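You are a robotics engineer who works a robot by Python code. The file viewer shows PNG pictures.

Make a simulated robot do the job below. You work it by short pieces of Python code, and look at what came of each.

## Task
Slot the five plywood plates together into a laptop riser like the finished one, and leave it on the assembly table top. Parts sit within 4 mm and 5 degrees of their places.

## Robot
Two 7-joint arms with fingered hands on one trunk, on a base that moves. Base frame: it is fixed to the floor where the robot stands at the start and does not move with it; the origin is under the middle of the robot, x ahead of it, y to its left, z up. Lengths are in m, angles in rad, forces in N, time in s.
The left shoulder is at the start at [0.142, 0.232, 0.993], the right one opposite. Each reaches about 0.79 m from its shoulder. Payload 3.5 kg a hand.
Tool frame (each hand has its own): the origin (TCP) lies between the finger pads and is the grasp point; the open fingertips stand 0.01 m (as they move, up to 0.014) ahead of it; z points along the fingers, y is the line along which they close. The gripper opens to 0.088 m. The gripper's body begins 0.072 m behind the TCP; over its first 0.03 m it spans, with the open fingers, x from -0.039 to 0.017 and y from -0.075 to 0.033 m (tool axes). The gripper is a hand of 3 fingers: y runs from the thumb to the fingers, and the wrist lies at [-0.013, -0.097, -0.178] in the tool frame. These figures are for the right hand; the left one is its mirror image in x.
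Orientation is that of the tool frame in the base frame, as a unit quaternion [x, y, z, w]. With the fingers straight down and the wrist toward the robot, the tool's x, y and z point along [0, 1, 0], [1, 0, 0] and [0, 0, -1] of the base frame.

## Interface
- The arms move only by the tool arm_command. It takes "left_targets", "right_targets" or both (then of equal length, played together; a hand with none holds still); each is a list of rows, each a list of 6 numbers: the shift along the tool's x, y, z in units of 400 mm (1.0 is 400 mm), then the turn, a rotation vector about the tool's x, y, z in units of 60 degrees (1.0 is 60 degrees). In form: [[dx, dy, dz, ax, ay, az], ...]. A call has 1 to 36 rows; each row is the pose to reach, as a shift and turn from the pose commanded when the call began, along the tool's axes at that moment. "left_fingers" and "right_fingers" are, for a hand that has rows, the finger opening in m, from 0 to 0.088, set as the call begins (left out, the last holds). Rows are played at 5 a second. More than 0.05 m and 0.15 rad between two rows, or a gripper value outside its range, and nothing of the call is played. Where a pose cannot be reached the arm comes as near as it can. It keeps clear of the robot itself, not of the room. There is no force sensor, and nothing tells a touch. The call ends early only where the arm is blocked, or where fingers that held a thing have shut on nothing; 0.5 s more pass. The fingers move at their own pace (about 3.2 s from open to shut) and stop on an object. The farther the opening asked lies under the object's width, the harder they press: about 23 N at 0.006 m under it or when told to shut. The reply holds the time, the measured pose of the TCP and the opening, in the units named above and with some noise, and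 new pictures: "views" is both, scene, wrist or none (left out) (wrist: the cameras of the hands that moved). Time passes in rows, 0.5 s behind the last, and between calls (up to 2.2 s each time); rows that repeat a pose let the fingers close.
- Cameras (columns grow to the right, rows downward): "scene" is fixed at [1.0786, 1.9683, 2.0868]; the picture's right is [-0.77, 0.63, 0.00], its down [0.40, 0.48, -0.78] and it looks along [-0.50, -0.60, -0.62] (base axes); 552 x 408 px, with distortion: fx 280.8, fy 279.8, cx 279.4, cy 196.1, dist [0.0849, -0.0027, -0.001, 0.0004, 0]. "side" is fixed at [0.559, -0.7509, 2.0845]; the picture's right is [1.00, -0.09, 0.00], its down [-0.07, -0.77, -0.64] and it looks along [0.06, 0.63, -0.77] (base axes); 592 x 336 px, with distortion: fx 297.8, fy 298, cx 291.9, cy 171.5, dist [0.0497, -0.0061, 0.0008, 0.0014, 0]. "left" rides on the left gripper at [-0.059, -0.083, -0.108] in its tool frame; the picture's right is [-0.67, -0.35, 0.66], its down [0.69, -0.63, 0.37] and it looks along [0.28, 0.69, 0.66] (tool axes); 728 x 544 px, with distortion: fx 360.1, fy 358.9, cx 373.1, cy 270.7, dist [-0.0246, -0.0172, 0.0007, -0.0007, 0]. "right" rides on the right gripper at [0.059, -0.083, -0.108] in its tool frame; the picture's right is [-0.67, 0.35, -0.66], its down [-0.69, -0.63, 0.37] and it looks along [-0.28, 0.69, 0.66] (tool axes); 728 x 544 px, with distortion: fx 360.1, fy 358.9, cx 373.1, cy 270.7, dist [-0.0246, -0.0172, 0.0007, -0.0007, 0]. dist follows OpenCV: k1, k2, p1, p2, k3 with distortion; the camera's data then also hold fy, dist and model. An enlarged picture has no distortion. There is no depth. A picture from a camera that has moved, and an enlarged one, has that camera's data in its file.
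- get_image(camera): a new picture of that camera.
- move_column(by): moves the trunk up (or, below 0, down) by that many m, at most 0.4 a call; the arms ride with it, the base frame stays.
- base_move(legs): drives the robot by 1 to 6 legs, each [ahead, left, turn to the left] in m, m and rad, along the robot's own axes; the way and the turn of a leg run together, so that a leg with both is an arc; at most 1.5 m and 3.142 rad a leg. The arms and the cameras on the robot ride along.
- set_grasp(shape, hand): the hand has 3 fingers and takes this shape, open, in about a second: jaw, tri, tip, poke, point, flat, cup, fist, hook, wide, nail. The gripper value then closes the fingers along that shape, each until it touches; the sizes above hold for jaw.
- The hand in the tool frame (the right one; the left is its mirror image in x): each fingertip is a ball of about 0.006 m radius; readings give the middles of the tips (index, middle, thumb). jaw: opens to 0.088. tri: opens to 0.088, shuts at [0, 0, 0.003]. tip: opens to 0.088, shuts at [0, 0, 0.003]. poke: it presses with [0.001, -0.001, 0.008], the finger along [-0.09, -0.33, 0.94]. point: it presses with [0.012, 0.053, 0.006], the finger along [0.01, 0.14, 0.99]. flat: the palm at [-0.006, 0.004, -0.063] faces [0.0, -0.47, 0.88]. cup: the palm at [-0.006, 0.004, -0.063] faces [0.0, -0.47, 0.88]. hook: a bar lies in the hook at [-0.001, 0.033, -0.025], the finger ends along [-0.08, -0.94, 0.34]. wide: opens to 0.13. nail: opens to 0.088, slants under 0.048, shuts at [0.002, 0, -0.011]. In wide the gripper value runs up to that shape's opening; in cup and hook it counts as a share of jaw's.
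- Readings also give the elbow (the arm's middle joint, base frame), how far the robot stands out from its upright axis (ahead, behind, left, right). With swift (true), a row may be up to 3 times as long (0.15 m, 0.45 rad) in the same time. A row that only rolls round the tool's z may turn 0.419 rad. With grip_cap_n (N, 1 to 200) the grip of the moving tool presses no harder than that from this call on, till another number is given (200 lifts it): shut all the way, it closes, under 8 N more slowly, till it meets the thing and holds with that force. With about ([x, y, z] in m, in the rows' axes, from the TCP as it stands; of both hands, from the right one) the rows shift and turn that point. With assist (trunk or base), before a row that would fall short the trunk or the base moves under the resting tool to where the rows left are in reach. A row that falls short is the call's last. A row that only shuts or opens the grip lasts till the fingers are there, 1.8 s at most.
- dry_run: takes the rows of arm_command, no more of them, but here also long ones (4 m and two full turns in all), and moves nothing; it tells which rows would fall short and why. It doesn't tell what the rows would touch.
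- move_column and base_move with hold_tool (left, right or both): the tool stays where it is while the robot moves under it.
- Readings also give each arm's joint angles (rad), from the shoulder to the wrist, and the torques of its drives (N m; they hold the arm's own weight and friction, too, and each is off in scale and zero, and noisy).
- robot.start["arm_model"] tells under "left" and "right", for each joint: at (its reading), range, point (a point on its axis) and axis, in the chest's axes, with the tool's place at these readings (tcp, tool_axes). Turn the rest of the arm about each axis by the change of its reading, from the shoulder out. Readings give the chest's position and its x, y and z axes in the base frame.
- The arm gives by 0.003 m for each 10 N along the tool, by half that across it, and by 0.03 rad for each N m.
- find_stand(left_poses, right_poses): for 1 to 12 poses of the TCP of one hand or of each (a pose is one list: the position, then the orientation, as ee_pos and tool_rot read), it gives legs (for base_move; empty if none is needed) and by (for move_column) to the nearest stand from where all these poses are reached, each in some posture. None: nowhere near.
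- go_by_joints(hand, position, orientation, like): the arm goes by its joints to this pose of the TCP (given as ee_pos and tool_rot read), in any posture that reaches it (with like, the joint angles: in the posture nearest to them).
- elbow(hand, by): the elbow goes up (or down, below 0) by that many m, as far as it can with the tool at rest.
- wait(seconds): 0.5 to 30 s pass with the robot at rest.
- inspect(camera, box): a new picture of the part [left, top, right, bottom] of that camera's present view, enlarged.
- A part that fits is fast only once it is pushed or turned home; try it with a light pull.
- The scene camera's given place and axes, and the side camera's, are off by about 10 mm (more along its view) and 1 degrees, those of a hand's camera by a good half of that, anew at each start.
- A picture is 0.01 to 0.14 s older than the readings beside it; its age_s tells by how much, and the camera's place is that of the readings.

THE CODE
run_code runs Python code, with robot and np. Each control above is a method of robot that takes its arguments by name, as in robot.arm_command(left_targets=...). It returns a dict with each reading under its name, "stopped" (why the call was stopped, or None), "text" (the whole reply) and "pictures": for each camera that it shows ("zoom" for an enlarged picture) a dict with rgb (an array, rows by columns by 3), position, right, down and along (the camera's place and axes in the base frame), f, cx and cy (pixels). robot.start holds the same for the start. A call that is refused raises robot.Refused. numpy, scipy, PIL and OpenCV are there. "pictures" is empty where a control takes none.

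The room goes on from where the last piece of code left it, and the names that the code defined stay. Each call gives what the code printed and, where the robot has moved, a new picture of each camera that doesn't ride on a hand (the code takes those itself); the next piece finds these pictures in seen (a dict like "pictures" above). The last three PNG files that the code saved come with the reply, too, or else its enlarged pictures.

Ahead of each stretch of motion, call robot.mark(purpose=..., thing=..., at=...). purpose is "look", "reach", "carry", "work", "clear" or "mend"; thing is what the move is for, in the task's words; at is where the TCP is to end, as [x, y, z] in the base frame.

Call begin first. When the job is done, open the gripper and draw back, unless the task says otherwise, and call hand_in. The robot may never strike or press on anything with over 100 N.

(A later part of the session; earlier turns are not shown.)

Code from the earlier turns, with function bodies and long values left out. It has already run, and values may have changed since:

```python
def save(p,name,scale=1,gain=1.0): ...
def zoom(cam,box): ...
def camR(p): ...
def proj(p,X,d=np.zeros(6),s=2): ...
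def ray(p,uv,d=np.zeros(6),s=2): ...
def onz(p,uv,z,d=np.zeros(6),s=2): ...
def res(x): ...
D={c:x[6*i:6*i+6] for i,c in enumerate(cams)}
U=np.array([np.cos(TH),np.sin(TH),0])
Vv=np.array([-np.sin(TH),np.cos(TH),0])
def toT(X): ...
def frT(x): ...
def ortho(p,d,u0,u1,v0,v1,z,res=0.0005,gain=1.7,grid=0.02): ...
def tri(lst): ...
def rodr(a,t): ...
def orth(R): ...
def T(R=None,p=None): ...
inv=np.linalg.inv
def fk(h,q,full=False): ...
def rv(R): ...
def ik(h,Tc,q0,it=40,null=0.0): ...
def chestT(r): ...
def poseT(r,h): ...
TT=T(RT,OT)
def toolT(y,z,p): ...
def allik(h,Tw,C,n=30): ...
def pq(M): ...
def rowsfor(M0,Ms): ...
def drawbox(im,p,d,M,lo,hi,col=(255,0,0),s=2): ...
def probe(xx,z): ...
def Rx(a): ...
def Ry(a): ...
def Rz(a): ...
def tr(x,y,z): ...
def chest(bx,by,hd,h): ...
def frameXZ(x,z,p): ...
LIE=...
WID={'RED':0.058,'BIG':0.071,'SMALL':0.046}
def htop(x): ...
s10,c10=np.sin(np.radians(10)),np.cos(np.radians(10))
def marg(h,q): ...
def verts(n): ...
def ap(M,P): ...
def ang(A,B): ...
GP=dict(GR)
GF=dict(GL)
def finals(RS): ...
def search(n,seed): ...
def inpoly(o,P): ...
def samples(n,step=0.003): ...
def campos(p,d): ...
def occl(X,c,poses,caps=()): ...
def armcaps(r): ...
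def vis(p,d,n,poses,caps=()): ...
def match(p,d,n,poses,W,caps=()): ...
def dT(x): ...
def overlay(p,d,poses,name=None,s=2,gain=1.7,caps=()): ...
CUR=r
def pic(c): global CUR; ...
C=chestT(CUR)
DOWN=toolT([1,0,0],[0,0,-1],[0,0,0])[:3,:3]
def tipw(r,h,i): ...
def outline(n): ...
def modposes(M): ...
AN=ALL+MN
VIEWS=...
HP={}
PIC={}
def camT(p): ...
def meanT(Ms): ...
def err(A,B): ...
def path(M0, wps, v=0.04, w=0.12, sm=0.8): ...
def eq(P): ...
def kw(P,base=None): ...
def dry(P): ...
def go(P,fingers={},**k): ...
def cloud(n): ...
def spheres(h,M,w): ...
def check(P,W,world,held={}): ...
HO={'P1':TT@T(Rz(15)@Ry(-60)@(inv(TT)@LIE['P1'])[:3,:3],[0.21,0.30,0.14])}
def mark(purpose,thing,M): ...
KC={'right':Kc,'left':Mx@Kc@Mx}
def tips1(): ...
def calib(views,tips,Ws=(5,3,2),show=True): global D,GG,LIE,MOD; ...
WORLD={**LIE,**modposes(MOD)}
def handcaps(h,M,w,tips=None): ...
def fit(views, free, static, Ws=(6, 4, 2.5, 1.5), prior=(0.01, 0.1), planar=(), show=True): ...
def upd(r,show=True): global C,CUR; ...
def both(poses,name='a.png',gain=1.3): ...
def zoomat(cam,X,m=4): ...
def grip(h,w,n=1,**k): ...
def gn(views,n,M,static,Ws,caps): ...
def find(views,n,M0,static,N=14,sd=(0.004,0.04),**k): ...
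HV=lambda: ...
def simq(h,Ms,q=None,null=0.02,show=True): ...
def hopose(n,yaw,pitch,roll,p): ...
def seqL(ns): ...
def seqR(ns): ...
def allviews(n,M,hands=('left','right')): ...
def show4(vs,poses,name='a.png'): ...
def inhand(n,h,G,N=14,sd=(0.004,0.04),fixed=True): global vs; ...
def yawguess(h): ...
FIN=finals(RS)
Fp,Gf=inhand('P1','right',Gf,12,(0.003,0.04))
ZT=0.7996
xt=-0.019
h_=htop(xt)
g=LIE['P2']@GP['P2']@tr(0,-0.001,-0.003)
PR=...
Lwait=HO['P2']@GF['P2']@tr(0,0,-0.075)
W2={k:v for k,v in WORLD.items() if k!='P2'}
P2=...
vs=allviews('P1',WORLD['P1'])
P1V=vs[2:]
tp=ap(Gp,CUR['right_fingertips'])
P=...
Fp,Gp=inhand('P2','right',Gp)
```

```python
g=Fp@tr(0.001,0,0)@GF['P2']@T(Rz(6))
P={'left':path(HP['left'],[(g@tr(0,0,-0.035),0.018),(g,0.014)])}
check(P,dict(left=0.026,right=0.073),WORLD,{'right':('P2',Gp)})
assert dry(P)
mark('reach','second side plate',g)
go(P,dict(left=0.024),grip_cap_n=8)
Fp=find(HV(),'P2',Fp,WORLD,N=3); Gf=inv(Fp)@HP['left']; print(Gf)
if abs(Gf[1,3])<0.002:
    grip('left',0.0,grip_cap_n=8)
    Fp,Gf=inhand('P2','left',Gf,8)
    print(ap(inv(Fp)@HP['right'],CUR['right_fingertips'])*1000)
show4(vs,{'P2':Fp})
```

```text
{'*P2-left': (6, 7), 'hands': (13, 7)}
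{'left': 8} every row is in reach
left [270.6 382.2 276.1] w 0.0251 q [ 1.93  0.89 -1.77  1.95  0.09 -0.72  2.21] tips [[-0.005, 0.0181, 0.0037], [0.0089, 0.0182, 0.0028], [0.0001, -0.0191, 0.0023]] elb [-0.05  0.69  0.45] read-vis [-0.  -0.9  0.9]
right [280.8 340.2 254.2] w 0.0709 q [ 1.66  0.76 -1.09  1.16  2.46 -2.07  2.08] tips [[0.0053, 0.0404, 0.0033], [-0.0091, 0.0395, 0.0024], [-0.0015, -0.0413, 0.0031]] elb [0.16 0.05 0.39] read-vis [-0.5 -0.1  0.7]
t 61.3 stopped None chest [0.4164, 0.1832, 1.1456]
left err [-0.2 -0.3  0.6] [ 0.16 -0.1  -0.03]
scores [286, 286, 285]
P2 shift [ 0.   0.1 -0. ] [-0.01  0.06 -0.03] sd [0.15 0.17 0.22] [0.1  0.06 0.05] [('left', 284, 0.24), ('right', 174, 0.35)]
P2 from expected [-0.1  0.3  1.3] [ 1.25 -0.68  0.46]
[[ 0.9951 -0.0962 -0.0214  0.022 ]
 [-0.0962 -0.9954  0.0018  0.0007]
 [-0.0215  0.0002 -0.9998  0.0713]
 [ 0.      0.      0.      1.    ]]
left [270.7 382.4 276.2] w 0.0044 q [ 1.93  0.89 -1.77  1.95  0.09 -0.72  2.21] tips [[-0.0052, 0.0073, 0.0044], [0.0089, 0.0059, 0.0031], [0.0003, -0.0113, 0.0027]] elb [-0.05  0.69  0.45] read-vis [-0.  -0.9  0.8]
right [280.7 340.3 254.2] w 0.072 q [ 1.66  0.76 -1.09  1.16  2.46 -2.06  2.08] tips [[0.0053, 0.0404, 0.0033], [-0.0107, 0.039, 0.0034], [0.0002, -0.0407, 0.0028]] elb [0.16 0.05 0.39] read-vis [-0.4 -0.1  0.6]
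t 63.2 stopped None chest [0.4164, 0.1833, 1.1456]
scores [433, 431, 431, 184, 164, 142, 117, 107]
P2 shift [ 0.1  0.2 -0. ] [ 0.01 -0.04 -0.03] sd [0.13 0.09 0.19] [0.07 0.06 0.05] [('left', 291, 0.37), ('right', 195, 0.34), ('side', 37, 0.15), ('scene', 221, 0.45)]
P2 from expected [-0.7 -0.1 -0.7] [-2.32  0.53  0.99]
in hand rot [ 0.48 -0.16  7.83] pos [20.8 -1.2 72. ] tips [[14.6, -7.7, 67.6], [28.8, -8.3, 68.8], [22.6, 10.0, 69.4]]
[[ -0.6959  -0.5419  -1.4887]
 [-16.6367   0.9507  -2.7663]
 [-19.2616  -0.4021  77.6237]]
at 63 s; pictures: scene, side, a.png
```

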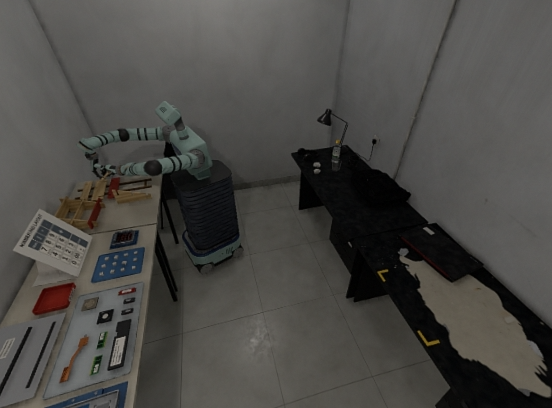

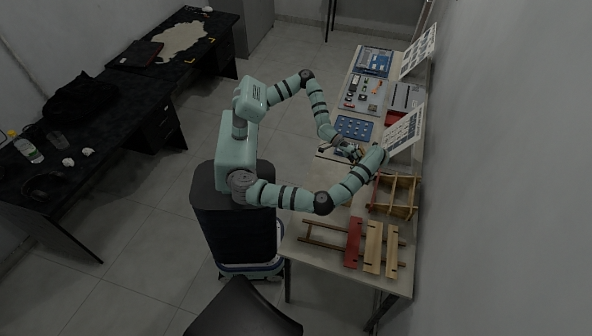

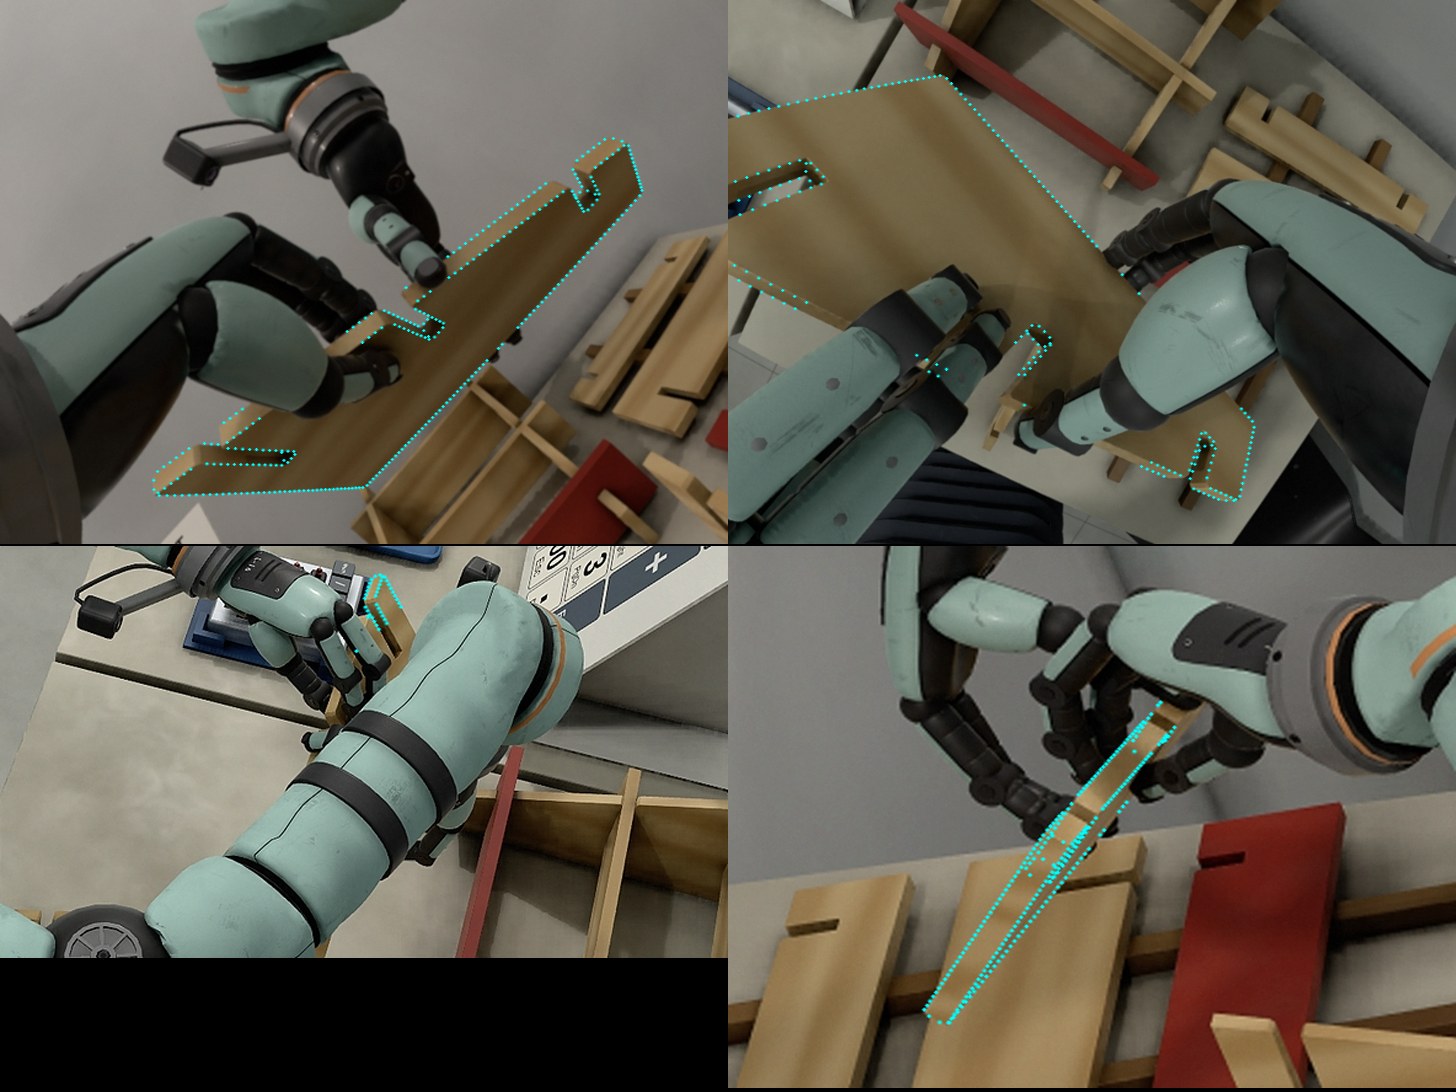

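```python
for n in('RED','SMALL'):
    GP[n]=toolT([0.004/WID[n],0,-1],[0,1,0],[-0.031,0,WID[n]/2])
    GF[n]=toolT([0,-1,0],[0,0,-1],[-0.001,0,WID[n]-0.012])@T(Ry(-12)@Rz(7))
    print(n,ap(GP[n],np.array([[.005,WID[n]/2+.01,.003],[-.009,WID[n]/2+.01,.003],[0,-WID[n]/2-.01,.003]]))*1000,ap(GF[n],np.array([0,0,-.1])))
gS=LIE['SMALL']@GP['SMALL']@tr(0,0,-0.002)
PR=[HP['right']]*3+path(HP['right'],[(HP['right']@tr(0,0,-0.035),0.012),T(None,-0.09*Vv)@HP['right']@tr(0,0,-0.05),tr(0,0,0.12)@gS,(tr(0,0,0.035)@gS,0.02)],v=0.03)
P={'right':PR}; check(P,dict(left=0.005,right=0.088),WORLD,{'left':('P2',Gf)}); simq('right',PR); assert dry(P)
print('max u',max(toT(spheres('right',M,0.088)[:,:3])[:,0].max() for M in PR))
mark('clear','second side plate',PR[-1])
go(P,dict(right=0.088))
Fp,Gf=inhand('P2','left',Gf,24,(0.003,0.08))
show4(vs,{'P2':Fp})
```

```text
RED [[-23.3286   3.      -9.5636]
 [-37.2954   3.     -10.5268]
 [-33.6833   3.      67.9076]] [0.0198 0.     0.1438]
SMALL [[-23.16     3.      -9.4428]
 [-37.1074   3.     -10.6556]
 [-33.8588   3.      55.8759]] [0.0198 0.     0.1318]
{'*P2-right': (3, 0), 'hands': (13, 0), 'right-table': (43, 24), 'right-BIG': (22, 24), 'right-SMALL': (32, 24)}
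right [ 1.18  0.81 -0.86  0.79  1.26 -1.03  0.73] margin 0.3 sing 1.03 e 0.0
{'right': 25} every row is in reach
max u 0.5594773645191338
left [270.7 381.9 276.2] w 0.0036 q [ 1.93  0.89 -1.77  1.95  0.1  -0.72  2.21] tips [[-0.0056, 0.0075, 0.0028], [0.0103, 0.0062, 0.0035], [0.0011, -0.0112, 0.0024]] elb [-0.05  0.69  0.45] read-vis [ 0.1 -1.   0.5]
right [502.9 107.6  54.9] w 0.0878 q [ 1.16  0.84 -0.86  0.84  1.25 -1.04  0.77] tips [[0.0054, 0.0501, 0.0027], [-0.0084, 0.05, 0.0042], [0.0003, -0.0498, 0.001]] elb [ 0.14 -0.02  0.27] read-vis [-0.5 -1.4  0.5]
t 70.5 stopped None chest [0.4149, 0.1827, 1.1441]
right err [-1.5  1.2 -2.4] [0.11 0.14 0.02]
scores [609, 608, 608, 458, 236, 216, 202, 171, 170, 164, 145, 142, 141, 138, 128, 127, 126, 124, 123, 111, 106, 102, 93, 89]
P2 shift [-0.   0.1 -0.2] [ 0.03 -0.01 -0.05] sd [0.12 0.07 0.12] [0.06 0.06 0.04] [('left', 304, 0.36), ('side', 332, 0.21), ('scene', 235, 0.2)]
P2 from expected [-6.8  2.5 -6. ] [ 4.76  4.   -4.64]
in hand rot [-5.24  0.97  2.65] pos [20.1 -1.1 72.6] tips [[14.2, -8.5, 70.3], [30.1, -8.0, 69.8], [21.8, 9.8, 69.2]]
at 71 s; pictures: scene, side, a.png
```

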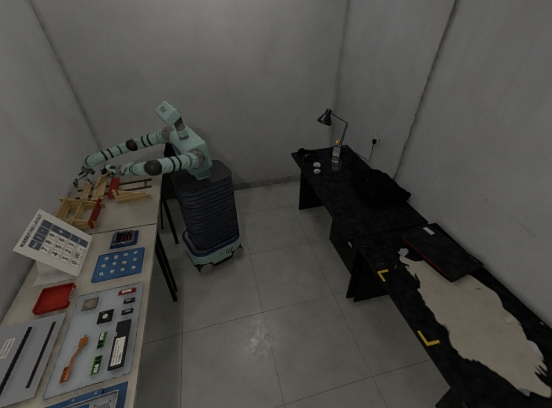

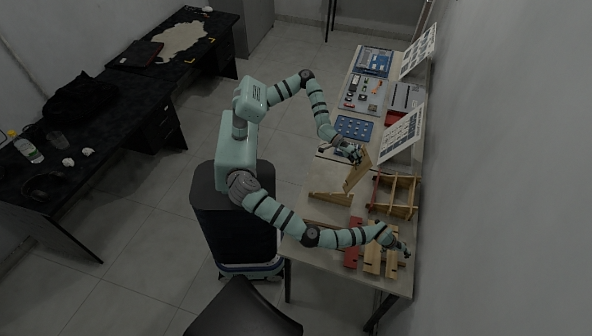

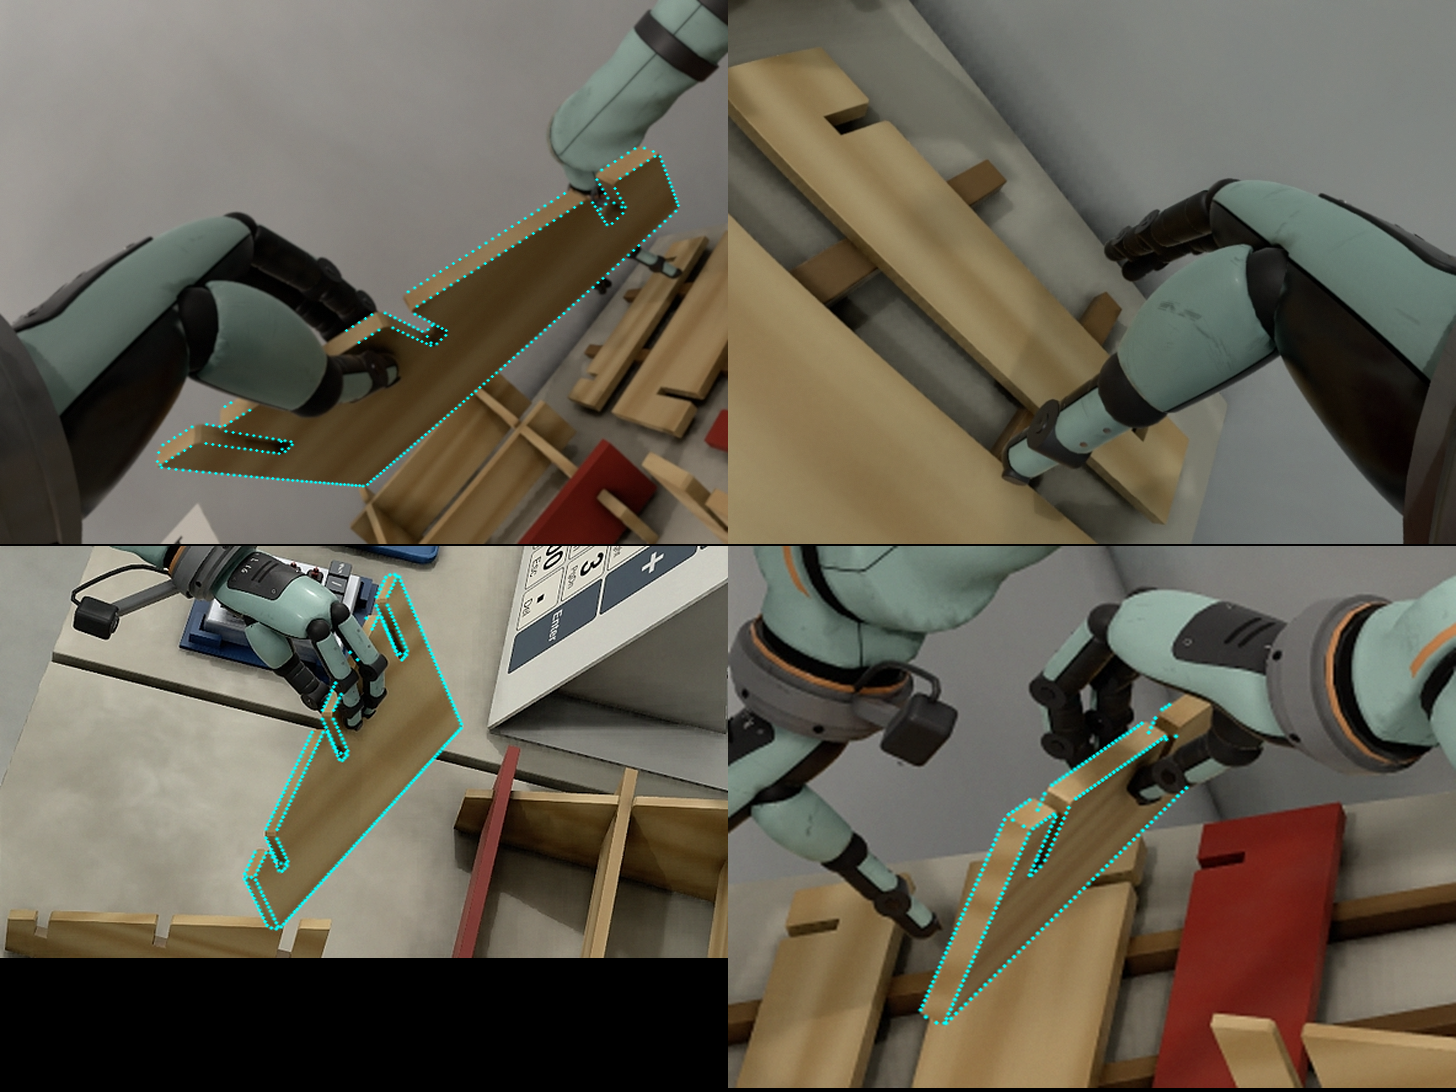

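```python
WORLD['P1']=fit(P1V,{'P1':WORLD['P1']},{},Ws=(2,1.5),planar=['P1'])['P1']
def flat(M): return T(Rz(np.degrees(np.arctan2(M[1,0],M[0,0]))),[M[0,3],M[1,3],ZT])
WORLD['P1']=flat(WORLD['P1']); RS=WORLD['P1']@tr(0,0.095,0); FIN=finals(RS); print(inv(TT)@RS)
Ge=GF['P2']@T(Rz(4)@Rx(-2)); Ge[:3,3]=Gf[:3,3]
pre=tr(0,0,0.018)@FIN['P2']@Ge
def trace(h,Ms,q=None,null=0.02):
    q=np.array(CUR[h+'_joint angles']) if q is None else np.array(q); Q=[ik(h,inv(C)@HP[h],q)[0]]
    for M in Ms: Q.append(ik(h,inv(C)@M,Q[-1],12,null)[0])
    Q=np.array(Q); print('end',np.round(Q[-1],2),'max step',np.round(np.abs(np.diff(Q,axis=0)).max(0),2),'min|q6|',np.abs(Q[:,5]).min().round(2)); return Q
opts={}
opts['direct']=path(HP['left'],[tr(0,0,0.1)@pre,(pre,0.02)],v=0.025,w=0.08)
for yw,pt in ((-35,0),(-45,10),(-50,-10)):
    mid=TT@T(Rz(yw)@Ry(pt)@DOWN,[0.24,0.46,0.24]); opts[(yw,pt)]=path(HP['left'],[mid,tr(0,0,0.07)@pre,(pre,0.02)],v=0.025,w=0.08)
for k,p in opts.items():
    print(k); trace('left',p); trace('left',p,[1.4,0.8,-1.1,1.95,0.2,-1.0,1.6]); dry({'left':p}); check({'left':p},dict(left=0.005,right=0.088),WORLD,{'left':('P2',Gf)})
```

```text
P1 shift [ 0.  -0.1 -0.1] [-0.04  0.02 -0.07] sd [0.05 0.06 0.07] [0.05 0.04 0.05] [('side', 343, 0.18), ('scene', 370, 0.2)]
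[[ 0.9993  0.0375  0.      0.1873]
 [-0.0375  0.9993  0.      0.4282]
 [ 0.      0.      1.      0.0036]
 [ 0.      0.      0.      1.    ]]
direct
end [ 1.71  0.74 -1.85  1.11 -0.8   1.3   1.07] max step [0.04 0.03 0.02 0.05 0.07 0.14 0.07] min|q6| 0.04
end [ 1.88  0.65 -2.23  1.1  -0.37  1.25  0.88] max step [0.13 0.04 0.18 0.05 0.09 0.17 0.1 ] min|q6| 0.05
{'left': 25} every row is in reach
{'right-table': (40, 0), 'right-BIG': (19, 0), 'right-SMALL': (29, 0), '*P2-table': (16, 24)}
(-35, 0)
end [ 1.83  0.69 -2.12  1.1  -0.5   1.25  0.94] max step [0.08 0.07 0.11 0.05 0.09 0.13 0.09] min|q6| 0.06
end [ 1.38  0.72 -1.19  1.11  2.58 -1.58 -0.97] max step [0.1  0.03 0.11 0.05 0.25 0.1  0.2 ] min|q6| 0.49
{'left': 29} every row is in reach
{'right-table': (40, 0), 'right-BIG': (19, 0), 'right-SMALL': (29, 0), '*P2-table': (16, 28)}
(-45, 10)
end [ 1.81  0.7  -2.08  1.11 -0.54  1.26  0.96] max step [0.08 0.06 0.1  0.06 0.1  0.13 0.1 ] min|q6| 0.04
end [ 1.39  0.73 -1.21  1.11  2.59 -1.57 -0.98] max step [0.11 0.03 0.13 0.06 0.32 0.13 0.28] min|q6| 0.38
{'left': 30} every row is in reach
{'right-table': (40, 0), 'right-BIG': (19, 0), 'right-SMALL': (29, 0), '*P2-table': (16, 29)}
(-50, -10)
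end [ 1.79  0.71 -2.04  1.11 -0.59  1.26  0.98] max step [0.05 0.02 0.07 0.05 0.06 0.13 0.09] min|q6| 0.06
end [ 1.89  0.64 -2.27  1.1  -0.33  1.25  0.85] max step [0.28 0.14 0.41 0.05 0.19 0.33 0.17] min|q6| 0.14
{'left': 25} every row is in reach
{'right-table': (40, 0), 'right-BIG': (19, 0), 'right-SMALL': (29, 0), '*P2-table': (16, 24)}
at 71 s; pictures: scene, side
```

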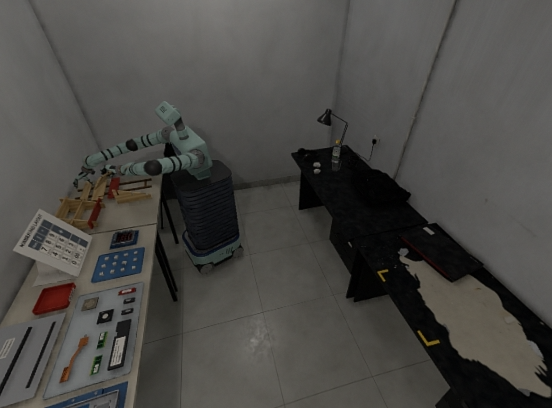

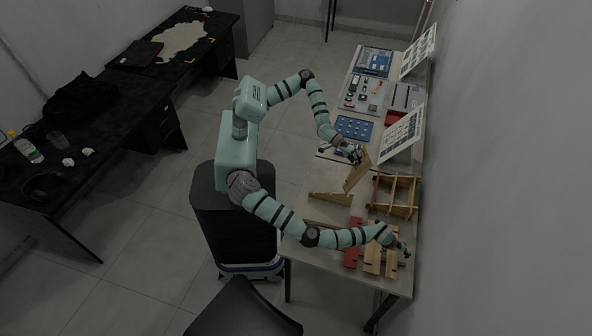

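```python
mark('carry','second side plate',FIN['P2']@Ge)
go({'left':opts['direct']})
Fp,Gf=inhand('P2','left',Gf,24,(0.003,0.08))
print(err(Fp,FIN['P2']))
show4(vs,{'P2':Fp,'P1':WORLD['P1']})
```

```text
left [211.  522.   93.6] w 0.0039 q [ 1.73  0.75 -1.89  1.15 -0.75  1.26  1.07] tips [[-0.0056, 0.0075, 0.0028], [0.0088, 0.0061, 0.0036], [0.0005, -0.0112, 0.0023]] elb [-0.02  0.68  0.39] read-vis [ 0.7 -1.5 -0.1]
right [502.9 107.9  54.9] w 0.0878 q [ 1.16  0.84 -0.86  0.85  1.25 -1.04  0.77] tips [[0.0054, 0.0501, 0.0027], [-0.0084, 0.05, 0.0042], [0.0003, -0.0498, 0.001]] elb [ 0.14 -0.02  0.27] read-vis [-0.4 -1.4  0.5]
t 76.4 stopped None chest [0.4153, 0.1828, 1.1441]
left err [ 0.1  0.6 -0.6] [-0.27 -0.2  -0.09]
scores [578, 577, 577, 577, 577, 577, 577, 576, 576, 576, 576, 576, 575, 575, 575, 568, 337, 266, 232, 196, 155, 150, 147, 97]
P2 shift [ 0.  -0.5  0.3] [-0.09 -0.01 -0.04] sd [0.06 0.08 0.08] [0.08 0.05 0.05] [('left', 306, 0.24), ('side', 309, 0.38), ('scene', 343, 0.27)]
P2 from expected [ 0.2 -5.2 -0.2] [-2.99 -0.74  2.48]
in hand rot [-2.26 -0.01  5.11] pos [20.7 -1.3 72.3] tips [[14.4, -8.4, 69.8], [28.9, -8.3, 68.9], [22.2, 9.7, 69.6]]
(array([-0.3, -0.2, 17.7]), array([ 0.06, -0.15,  1.04]))
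at 76 s; pictures: scene, side, a.png
```

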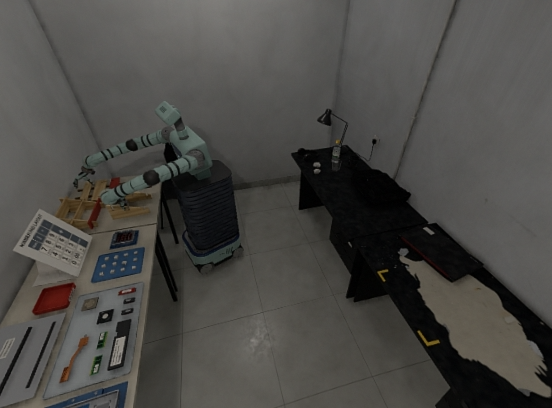

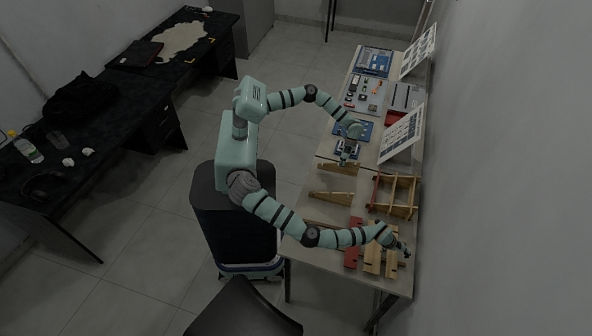

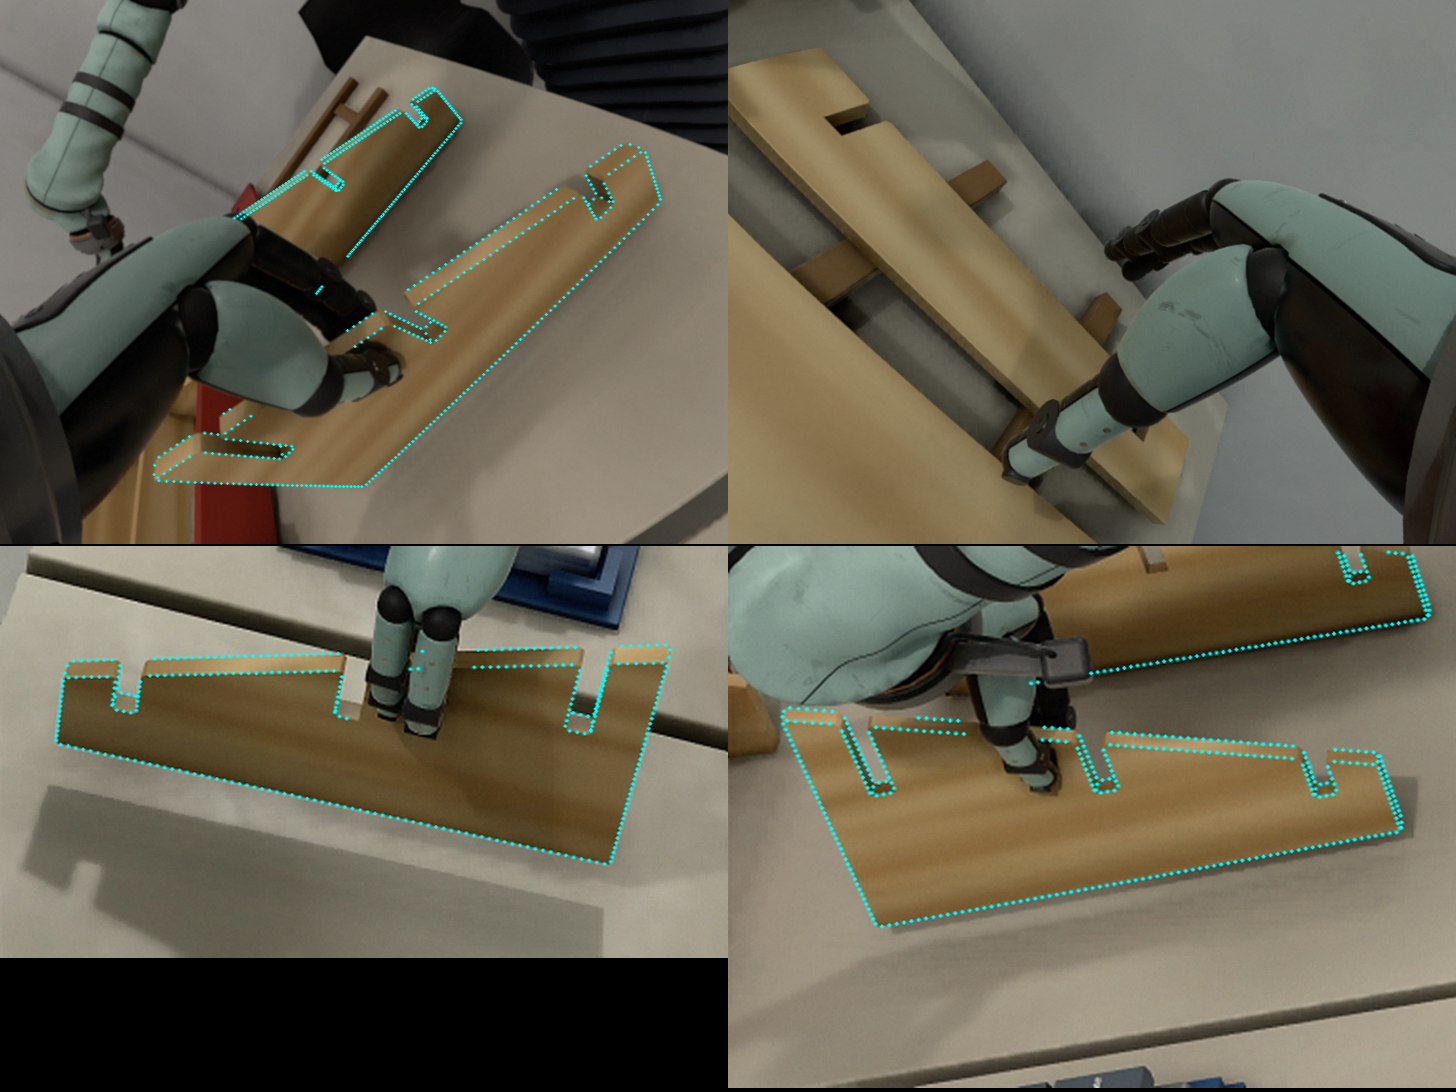

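```python
go({'left':path(HP['left'],[(tr(0,0,0.003)@FIN['P2']@Gf,0.005)],w=0.2)})
Fp,Gf=inhand('P2','left',Gf,8,(0.002,0.03)); print('all',err(Fp,FIN['P2']))
Ff=fit(vs[2:],{'P2':Fp},WORLD,Ws=(2.5,1.5))['P2']; print('fixed',err(Ff,FIN['P2']))
Gf=inv(meanT([Fp,Ff,Ff]))@HP['left']
go({'left':path(HP['left'],[(tr(0,0,0.001)@FIN['P2']@Gf,0.002),(tr(0,0,-0.0007)@FIN['P2']@Gf,0.002)],w=0.2,sm=0.5)})
Fp,Gf=inhand('P2','left',Gf,8,(0.002,0.03)); print('all',err(Fp,FIN['P2']))
Ff=fit(vs[2:],{'P2':Fp},WORLD,Ws=(2.5,1.5))['P2']; print('fixed',err(Ff,FIN['P2']))
show4(vs,{'P2':Ff,'P1':WORLD['P1']})
```

```text
left [211.1 522.4  79.6] w 0.004 q [ 1.7   0.73 -1.89  1.11 -0.76  1.28  1.04] tips [[-0.0056, 0.0075, 0.0028], [0.0088, 0.0061, 0.0036], [0.0005, -0.0112, 0.0023]] elb [-0.02  0.68  0.38] read-vis [-0.8 -0.9  0.7]
right [502.9 107.9  55. ] w 0.0878 q [ 1.16  0.84 -0.86  0.85  1.25 -1.04  0.77] tips [[0.0054, 0.0501, 0.0027], [-0.0084, 0.05, 0.0042], [0.0003, -0.0498, 0.001]] elb [ 0.14 -0.02  0.27] read-vis [-0.4 -1.4  0.5]
t 77.8 stopped None chest [0.4153, 0.1829, 1.1441]
left err [-0.4  1.3  0.8] [-0.08  0.07  0.02]
scores [602, 602, 602, 602, 601, 601, 601, 601]
P2 shift [-0.1 -0.3  0. ] [-0.08  0.01 -0.04] sd [0.07 0.08 0.08] [0.08 0.05 0.05] [('left', 303, 0.22), ('side', 305, 0.61), ('scene', 337, 0.27)]
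P2 from expected [-0.2 -0.4  0.1] [-0.    0.01  0.01]
in hand rot [-2.21 -0.01  5.12] pos [20.7 -1.3 72.3] tips [[14.5, -8.4, 69.8], [28.9, -8.3, 69.0], [22.2, 9.7, 69.6]]
all (array([-0.6,  0.8,  3.8]), array([-0.09,  0.08,  0.03]))
P2 shift [0.1 0.3 0.1] [ 0.31 -0.03  0.04] sd [0.08 0.08 0.08] [0.1  0.06 0.07] [('side', 304, 0.33), ('scene', 337, 0.35)]
fixed (array([-0.6,  1.1,  4. ]), array([0.22, 0.04, 0.06]))
left [211.8 519.8  75.8] w 0.004 q [ 1.7   0.72 -1.89  1.1  -0.76  1.28  1.03] tips [[-0.0056, 0.0075, 0.0028], [0.0088, 0.0061, 0.0036], [0.0005, -0.0112, 0.0023]] elb [-0.02  0.68  0.37] read-vis [ 0.8 -1.3  0.6]
right [502.8 107.9  55.1] w 0.0878 q [ 1.16  0.84 -0.86  0.85  1.25 -1.04  0.77] tips [[0.0054, 0.0501, 0.0027], [-0.0084, 0.05, 0.0042], [0.0003, -0.0498, 0.001]] elb [ 0.14 -0.02  0.27] read-vis [-0.4 -1.4  0.6]
t 78.8 stopped None chest [0.415, 0.1829, 1.1442]
left err [ 0.3 -1.4  0.6] [ 0.2  -0.   -0.02]
scores [662, 662, 661, 661, 661, 661, 661, 661]
P2 shift [-0.1  0.1 -0. ] [-0.    0.01  0.04] sd [0.07 0.08 0.07] [0.08 0.05 0.05] [('left', 308, 0.27), ('side', 304, 0.51), ('scene', 337, 0.27)]
P2 from expected [0.1 0.5 0.1] [ 0.33 -0.05  0.06]
in hand rot [-2.73 -0.06  5.19] pos [20.7 -1.2 72.3] tips [[14.4, -8.3, 69.8], [28.9, -8.2, 69.0], [22.2, 9.8, 69.4]]
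all (array([ 0.4, -0.6,  0. ]), array([ 0.53, -0.06,  0.04]))
P2 shift [-0.   0.2  0. ] [0.19 0.01 0.06] sd [0.08 0.07 0.08] [0.1  0.06 0.06] [('side', 304, 0.34), ('scene', 337, 0.31)]
fixed (array([ 0.4, -0.4,  0.1]), array([ 0.71, -0.04,  0.11]))
at 79 s; pictures: scene, side, a.png
```

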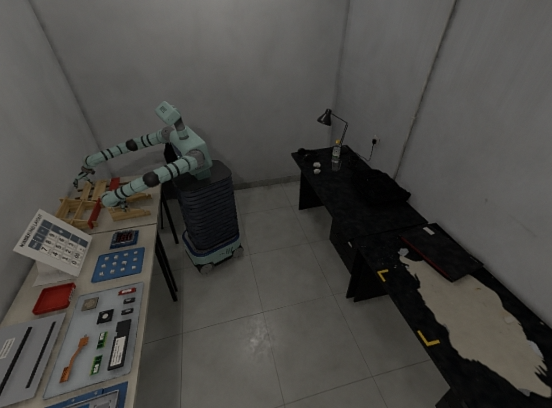

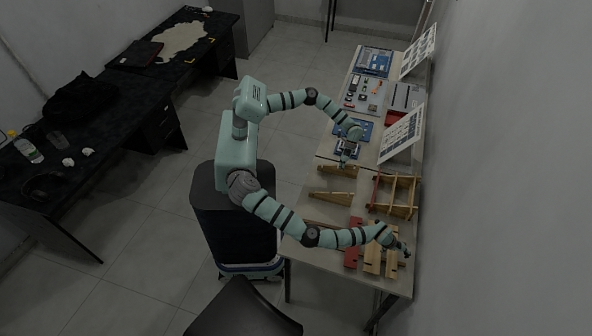

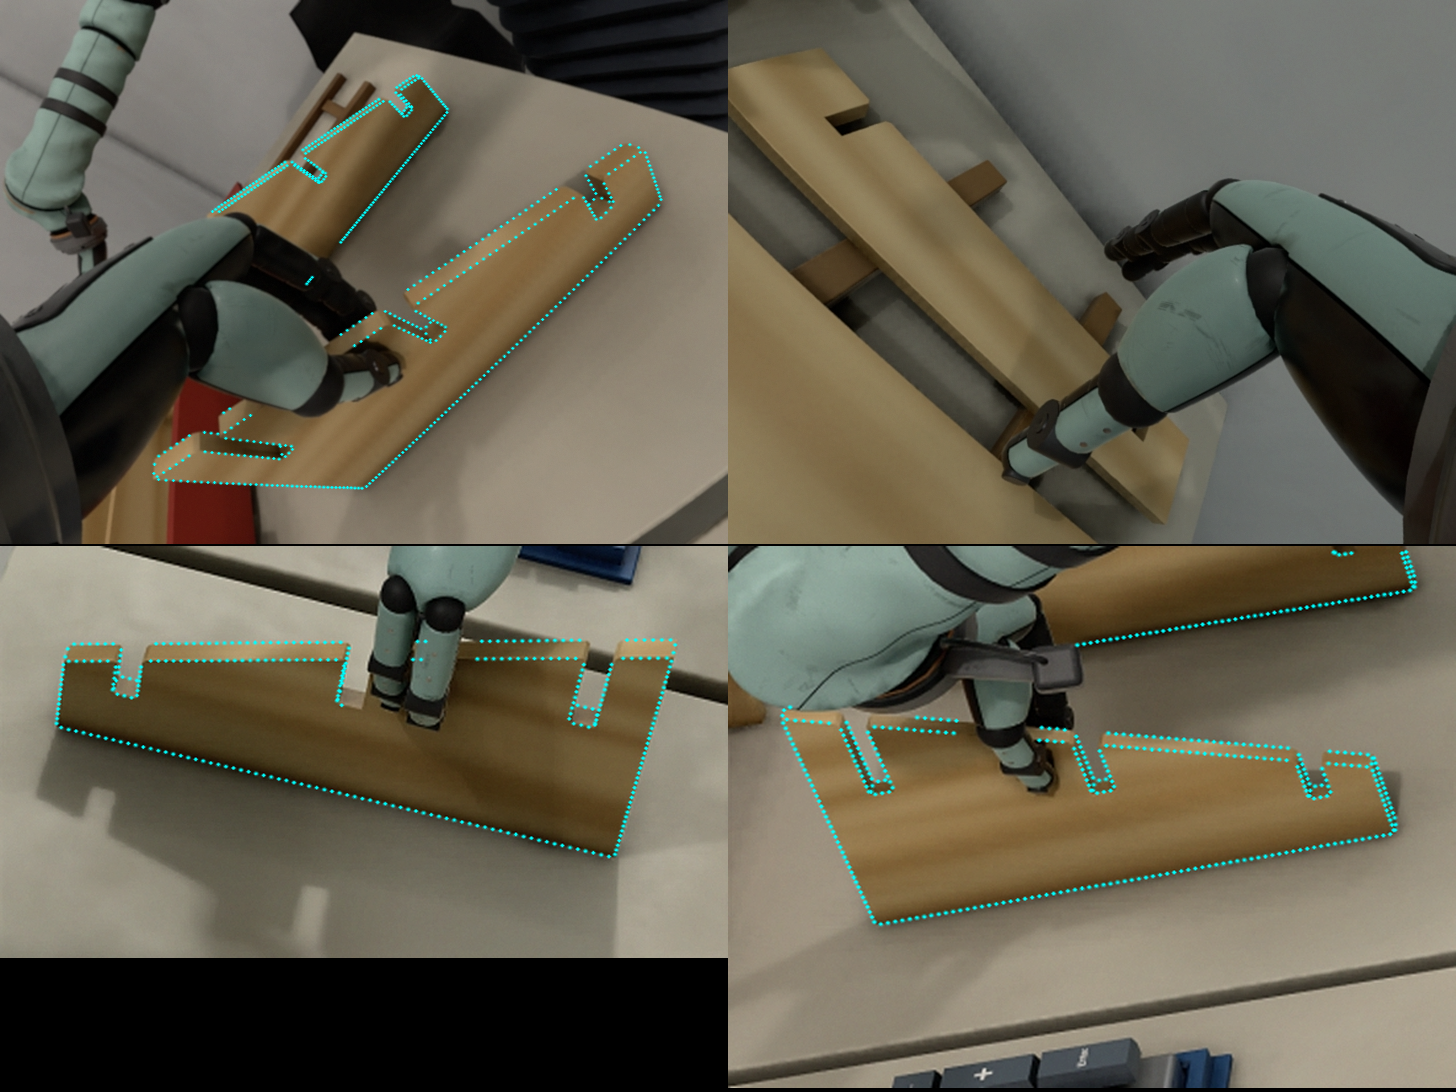

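```python
mark('clear','second side plate',tr(0,0,0.08)@HP['left'])
grip('left',0.02)
Fp,Gf=inhand('P2','left',Gf,8,(0.002,0.03)); print('all',err(Fp,FIN['P2']))
v1=allviews('P1',WORLD['P1'])[2:]
SS=fit(vs[2:]+v1,{'P2':Fp,'P1':WORLD['P1']},{},Ws=(2.5,1.5),planar=['P1','P2'])
print(inv(flat(SS['P1']))@flat(SS['P2']))
WORLD['P2']=flat(SS['P2'])
HO['SMALL']=hopose('SMALL',0,45,0,(0.26,0.36,0.25))
Lg=HO['SMALL']@GF['SMALL']; Lwait=Lg@tr(0,0,-0.08)
PL=path(HP['left'],[(tr(0,0,0.035)@HP['left'],0.009),(tr(0,0,0.09)@HP['left'],0.02),Lwait],v=0.03,w=0.1)
trace('left',PL+path(Lwait,[Lg])); check({'left':PL},dict(left=0.03,right=0.06),WORLD)
PR=path(gS,[(tr(0,0,.04)@gS,0.012),T(None,-0.08*U)@tr(0,0,.18)@gS,HO['SMALL']@GP['SMALL']],v=0.03,w=0.1)
W2={k:v for k,v in WORLD.items() if k!='SMALL'}
check({'left':[Lwait],'right':PR},dict(left=0.04,right=0.046),W2,{'right':('SMALL',GP['SMALL'])})
check({'left':[Lg],'right':PR[-1:]},dict(left=0.024,right=0.046),W2,{'right':('SMALL',GP['SMALL'])})
check({'left':[Lg],'right':PR[-1:]},dict(left=0.005,right=0.062),W2,{'right':('SMALL',GP['SMALL'])})
dry({'left':PL[::2]+[Lwait,Lwait,Lg@tr(0,0,-.02),Lg],'right':[gS]*len(PL[::2])+[tr(0,0,.15)@gS,PR[-1]]}); trace('right',PR)
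show4(vs,{'P2':Fp,'P1':WORLD['P1']})
```

```text
left [211.7 520.9  75.4] w 0.0169 q [ 1.7   0.72 -1.89  1.1  -0.76  1.28  1.03] tips [[-0.0052, 0.016, 0.0042], [0.0093, 0.0164, 0.0039], [0.0002, -0.017, 0.0028]] elb [-0.02  0.68  0.37] read-vis [ 1.  -0.9  0. ]
right [502.9 107.8  54.9] w 0.0878 q [ 1.16  0.84 -0.86  0.85  1.25 -1.04  0.77] tips [[0.0054, 0.0501, 0.0027], [-0.0084, 0.05, 0.0042], [0.0003, -0.0498, 0.001]] elb [ 0.14 -0.02  0.27] read-vis [-0.4 -1.4  0.6]
t 80.2 stopped None chest [0.4151, 0.1828, 1.1441]
scores [667, 665, 665, 665, 665, 664, 664, 664]
P2 shift [-0.  -0.1  0. ] [-0.03 -0.01 -0.02] sd [0.07 0.08 0.07] [0.08 0.05 0.05] [('left', 306, 0.27), ('side', 304, 0.49), ('scene', 338, 0.26)]
P2 from expected [ 0.3 -0.9  0.5] [-0.56 -0.01 -0.02]
in hand rot [-2.17 -0.12  5.18] pos [20.6 -1.2 71.7] tips [[13.9, -16.8, 68.1], [28.3, -18.5, 68.4], [22.3, 15.6, 68.3]]
all (array([ 0.4, -0.5, -0. ]), array([-0.01, -0.02,  0.05]))
P2 shift [ 0.1  0.1 -0.1] [ 0.02  0.01 -0.02] sd [0.06 0.07 0.07] [0.05 0.04 0.06] [('side', 303, 0.42), ('scene', 338, 0.39), ('scene', 221, 0.36)]
P1 shift [ 0.  -0.4  0.4] [-0.01 -0.02  0.  ] sd [0.07 0.09 0.11] [0.05 0.05 0.07] [('scene', 54, 0.47), ('side', 343, 0.2), ('scene', 114, 0.35)]
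[[ 1.     -0.0005  0.      0.0005]
 [ 0.0005  1.      0.      0.19  ]
 [ 0.      0.      1.      0.    ]
 [ 0.      0.      0.      1.    ]]
end [ 1.92  0.83 -1.82  2.07  0.26 -1.21  2.48] max step [0.06 0.06 0.06 0.09 0.12 0.18 0.11] min|q6| 0.03
{'left-P2': (6, 2), 'right-table': (40, 0), 'right-BIG': (21, 0), 'right-SMALL': (22, 0)}
{'hands': (41, 21), 'right-table': (10, 0), 'right-BIG': (10, 0), '*SMALL-table': (16, 0), '*SMALL-BIG': (25, 0), '*SMALL-MSMALL': (36, 4), '*SMALL-MBIG': (38, 2)}
{'*SMALL-left': (4, 0), 'hands': (0, 0)}
{'*SMALL-left': (-5, 0), 'hands': (1, 0)}
{'left': 17, 'right': 15} every row is in reach
end [ 1.72  0.6  -1.12  1.01  2.49 -2.22  1.81] max step [0.06 0.07 0.04 0.14 0.1  0.11 0.09] min|q6| 0.94
at 80 s; pictures: scene, side, a.png
```

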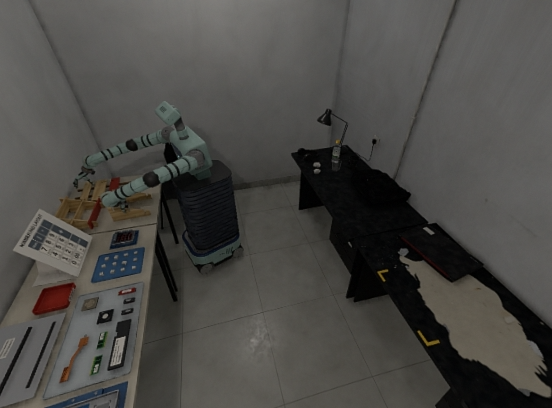

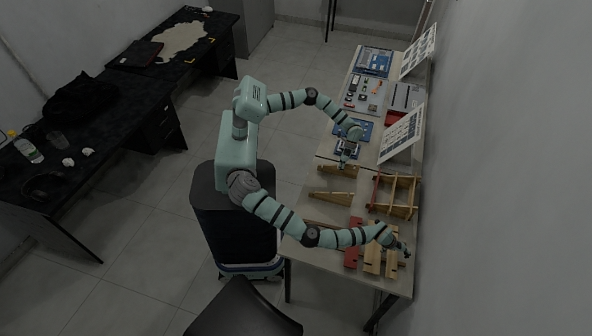

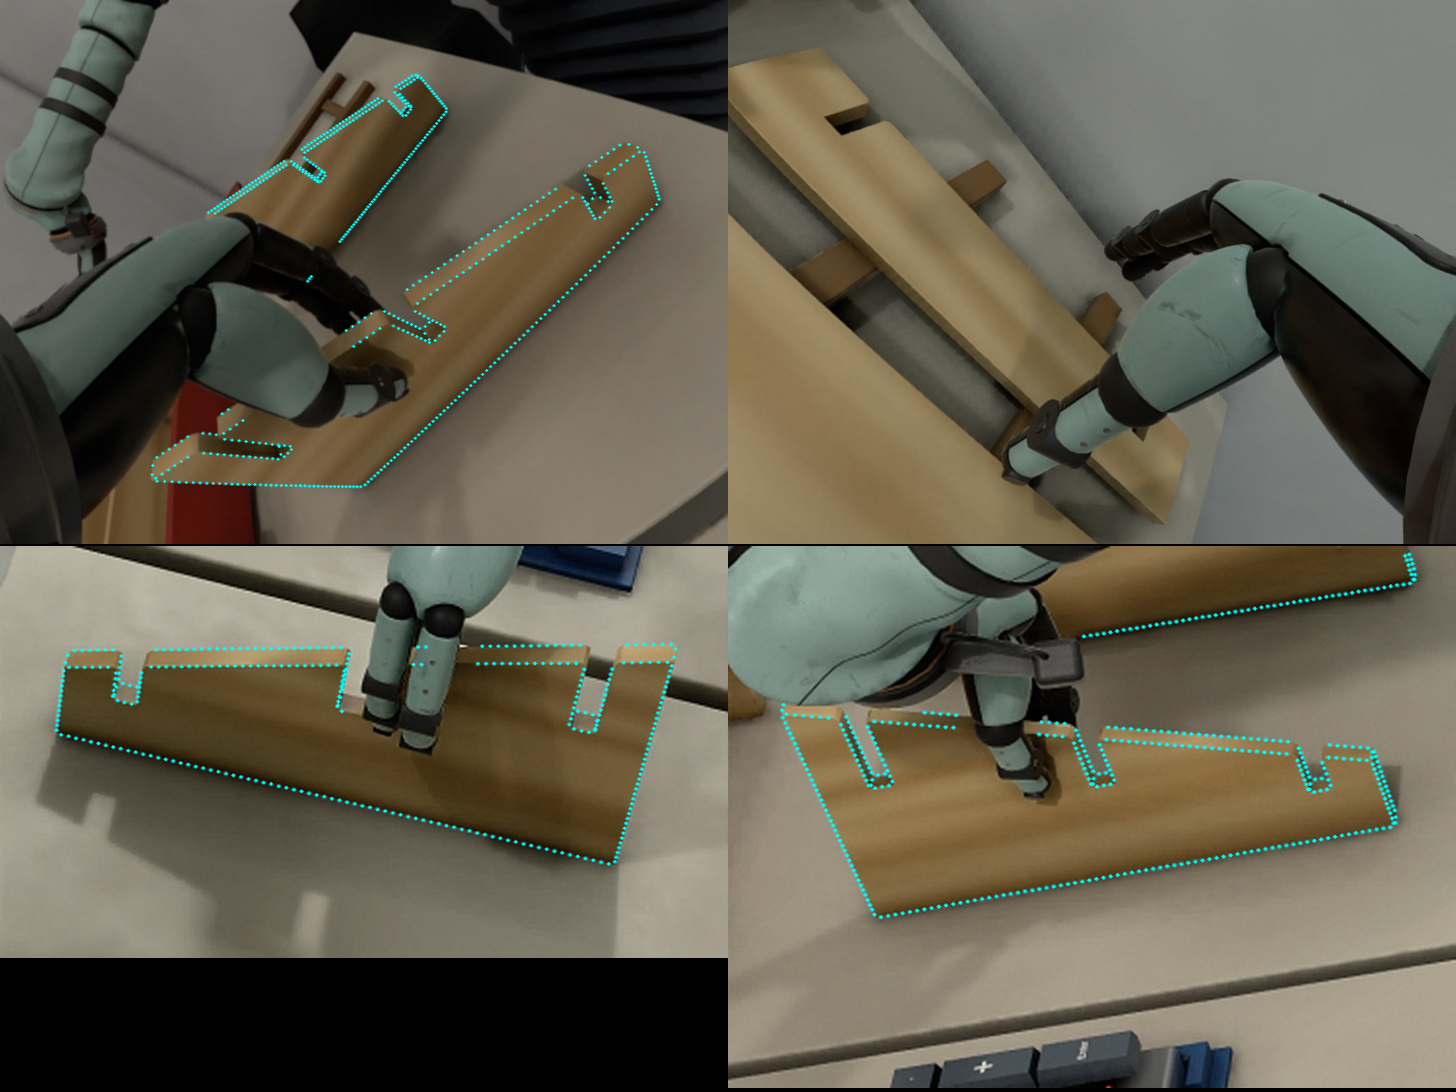

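```python
def hh(Gl,wl,Gr,wr):
    a=spheres('left',Gl,wl);b=spheres('right',Gr,wr); d=np.linalg.norm(a[:,None,:3]-b[None,:,:3],axis=2)-a[:,3:]-b[:,3]; i,j=np.unravel_index(d.argmin(),d.shape); return round(d.min()*1000,1),int(i//6),int(j//6)
GP['BIG']=toolT([-0.0,0,1],[0,1,0],[0.0285,0,WID['BIG']/2])
def gf(n,lean,dep=0.015,yaw=5):
    G=toolT([0,1 if n=='BIG' else -1,0],[0,0,-1],[0,0,WID[n]-dep])@T(Ry(-lean)@Rz(yaw)); return G@tr(-0.001,0,-0.003)
for n in('SMALL','RED','BIG'):
  for lean in(20,30,40,50):
    print(n,lean,[(hh(gf(n,lean,dep),0.024,GP[n],WID[n]),hh(gf(n,lean,dep),0.005,GP[n],WID[n]+0.016)) for dep in(0.012,0.016)])
for lean in (30,40):
  G=gf('SMALL',lean)
  for roll in (0,):
    Hh=hopose('SMALL',-15,45,roll,(0.26,0.34,0.25)); Lg=Hh@G; Lwait=Lg@tr(0,0,-0.08)
    PL=path(HP['left'],[(tr(0,0,0.035)@HP['left'],0.009),(tr(0,0,0.09)@HP['left'],0.02),Lwait],v=0.03,w=0.1)
    trace('left',PL+path(Lwait,[Lg])); trace('left',PL+path(Lwait,[Lg,tr(0,0,.06)@FIN['SMALL']@G,FIN['SMALL']@G]))
    dry({'left':PL[::2]+[Lwait,Lwait,Lg@tr(0,0,-.02),Lg,Lg,tr(0,0,.06)@FIN['SMALL']@G,FIN['SMALL']@G,tr(0,0,.06)@FIN['RED']@G,FIN['RED']@G],'right':[gS]*len(PL[::2])+[tr(0,0,.15)@gS]+[Hh@GP['SMALL']]*3+[tr(0,0,.15)@gS]})
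    M=tr(0,0,.05)@FIN['SMALL']@G
    print(np.round(proj(dict(PIC['left'],**dict(zip(('right','down','along','position'),(M@KC['left'])[:3].T))),ap(RS,np.array([[0,-.095,.08],[0,.095,.08]])),D['left'],1)))
```

```text
SMALL 20 [((np.float64(7.2), 2, 5), (np.float64(7.6), 2, 5)), ((np.float64(6.1), 2, 8), (np.float64(6.9), 2, 5))]
SMALL 30 [((np.float64(10.5), 0, 8), (np.float64(12.8), 2, 5)), ((np.float64(9.8), 0, 8), (np.float64(11.8), 2, 8))]
SMALL 40 [((np.float64(13.1), 0, 8), (np.float64(16.7), 0, 8)), ((np.float64(13.0), 0, 8), (np.float64(16.2), 0, 8))]
SMALL 50 [((np.float64(15.2), 0, 8), (np.float64(19.3), 0, 4)), ((np.float64(15.3), 0, 8), (np.float64(19.3), 0, 8))]
RED 20 [((np.float64(7.6), 0, 5), (np.float64(8.4), 2, 5)), ((np.float64(6.9), 0, 5), (np.float64(7.2), 2, 5))]
RED 30 [((np.float64(10.9), 0, 5), (np.float64(13.3), 0, 5)), ((np.float64(10.4), 0, 8), (np.float64(12.4), 2, 5))]
RED 40 [((np.float64(13.4), 0, 8), (np.float64(16.9), 0, 5)), ((np.float64(12.8), 0, 8), (np.float64(16.6), 0, 8))]
RED 50 [((np.float64(14.3), 0, 4), (np.float64(18.2), 0, 4)), ((np.float64(14.9), 0, 8), (np.float64(19.4), 0, 8))]
BIG 20 [((np.float64(8.1), 4, 2), (np.float64(9.3), 4, 2)), ((np.float64(9.6), 4, 2), (np.float64(10.6), 4, 2))]
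BIG 30 [((np.float64(10.5), 4, 2), (np.float64(11.7), 0, 0)), ((np.float64(12.2), 4, 2), (np.float64(14.2), 0, 0))]
BIG 40 [((np.float64(11.0), 0, 0), (np.float64(12.6), 0, 0)), ((np.float64(13.0), 0, 0), (np.float64(15.0), 0, 0))]
BIG 50 [((np.float64(11.4), 0, 0), (np.float64(13.0), 0, 0)), ((np.float64(13.3), 0, 0), (np.float64(15.9), 0, 0))]
end [ 1.31  0.86 -1.16  1.82  0.03 -0.23  1.78] max step [0.07 0.09 0.09 0.07 0.08 0.14 0.07] min|q6| 0.05
end [ 1.59  0.91 -1.82  1.85  0.68 -0.35  1.89] max step [0.08 0.09 0.11 0.07 0.12 0.14 0.07] min|q6| 0.05
{'left': 21, 'right': 17} every row is in reach
[[550. 294.]
 [212. 483.]]
end [ 1.26  0.83 -1.1   1.7   0.19  0.05  1.53] max step [0.07 0.09 0.1  0.06 0.09 0.12 0.06] min|q6| 0.05
end [ 1.47  0.94 -1.72  1.8   0.64 -0.16  1.83] max step [0.08 0.08 0.12 0.06 0.09 0.12 0.06] min|q6| 0.01
{'left': 21, 'right': 17} every row is in reach
[[538. 318.]
 [182. 477.]]
at 80 s; pictures: scene, side
```

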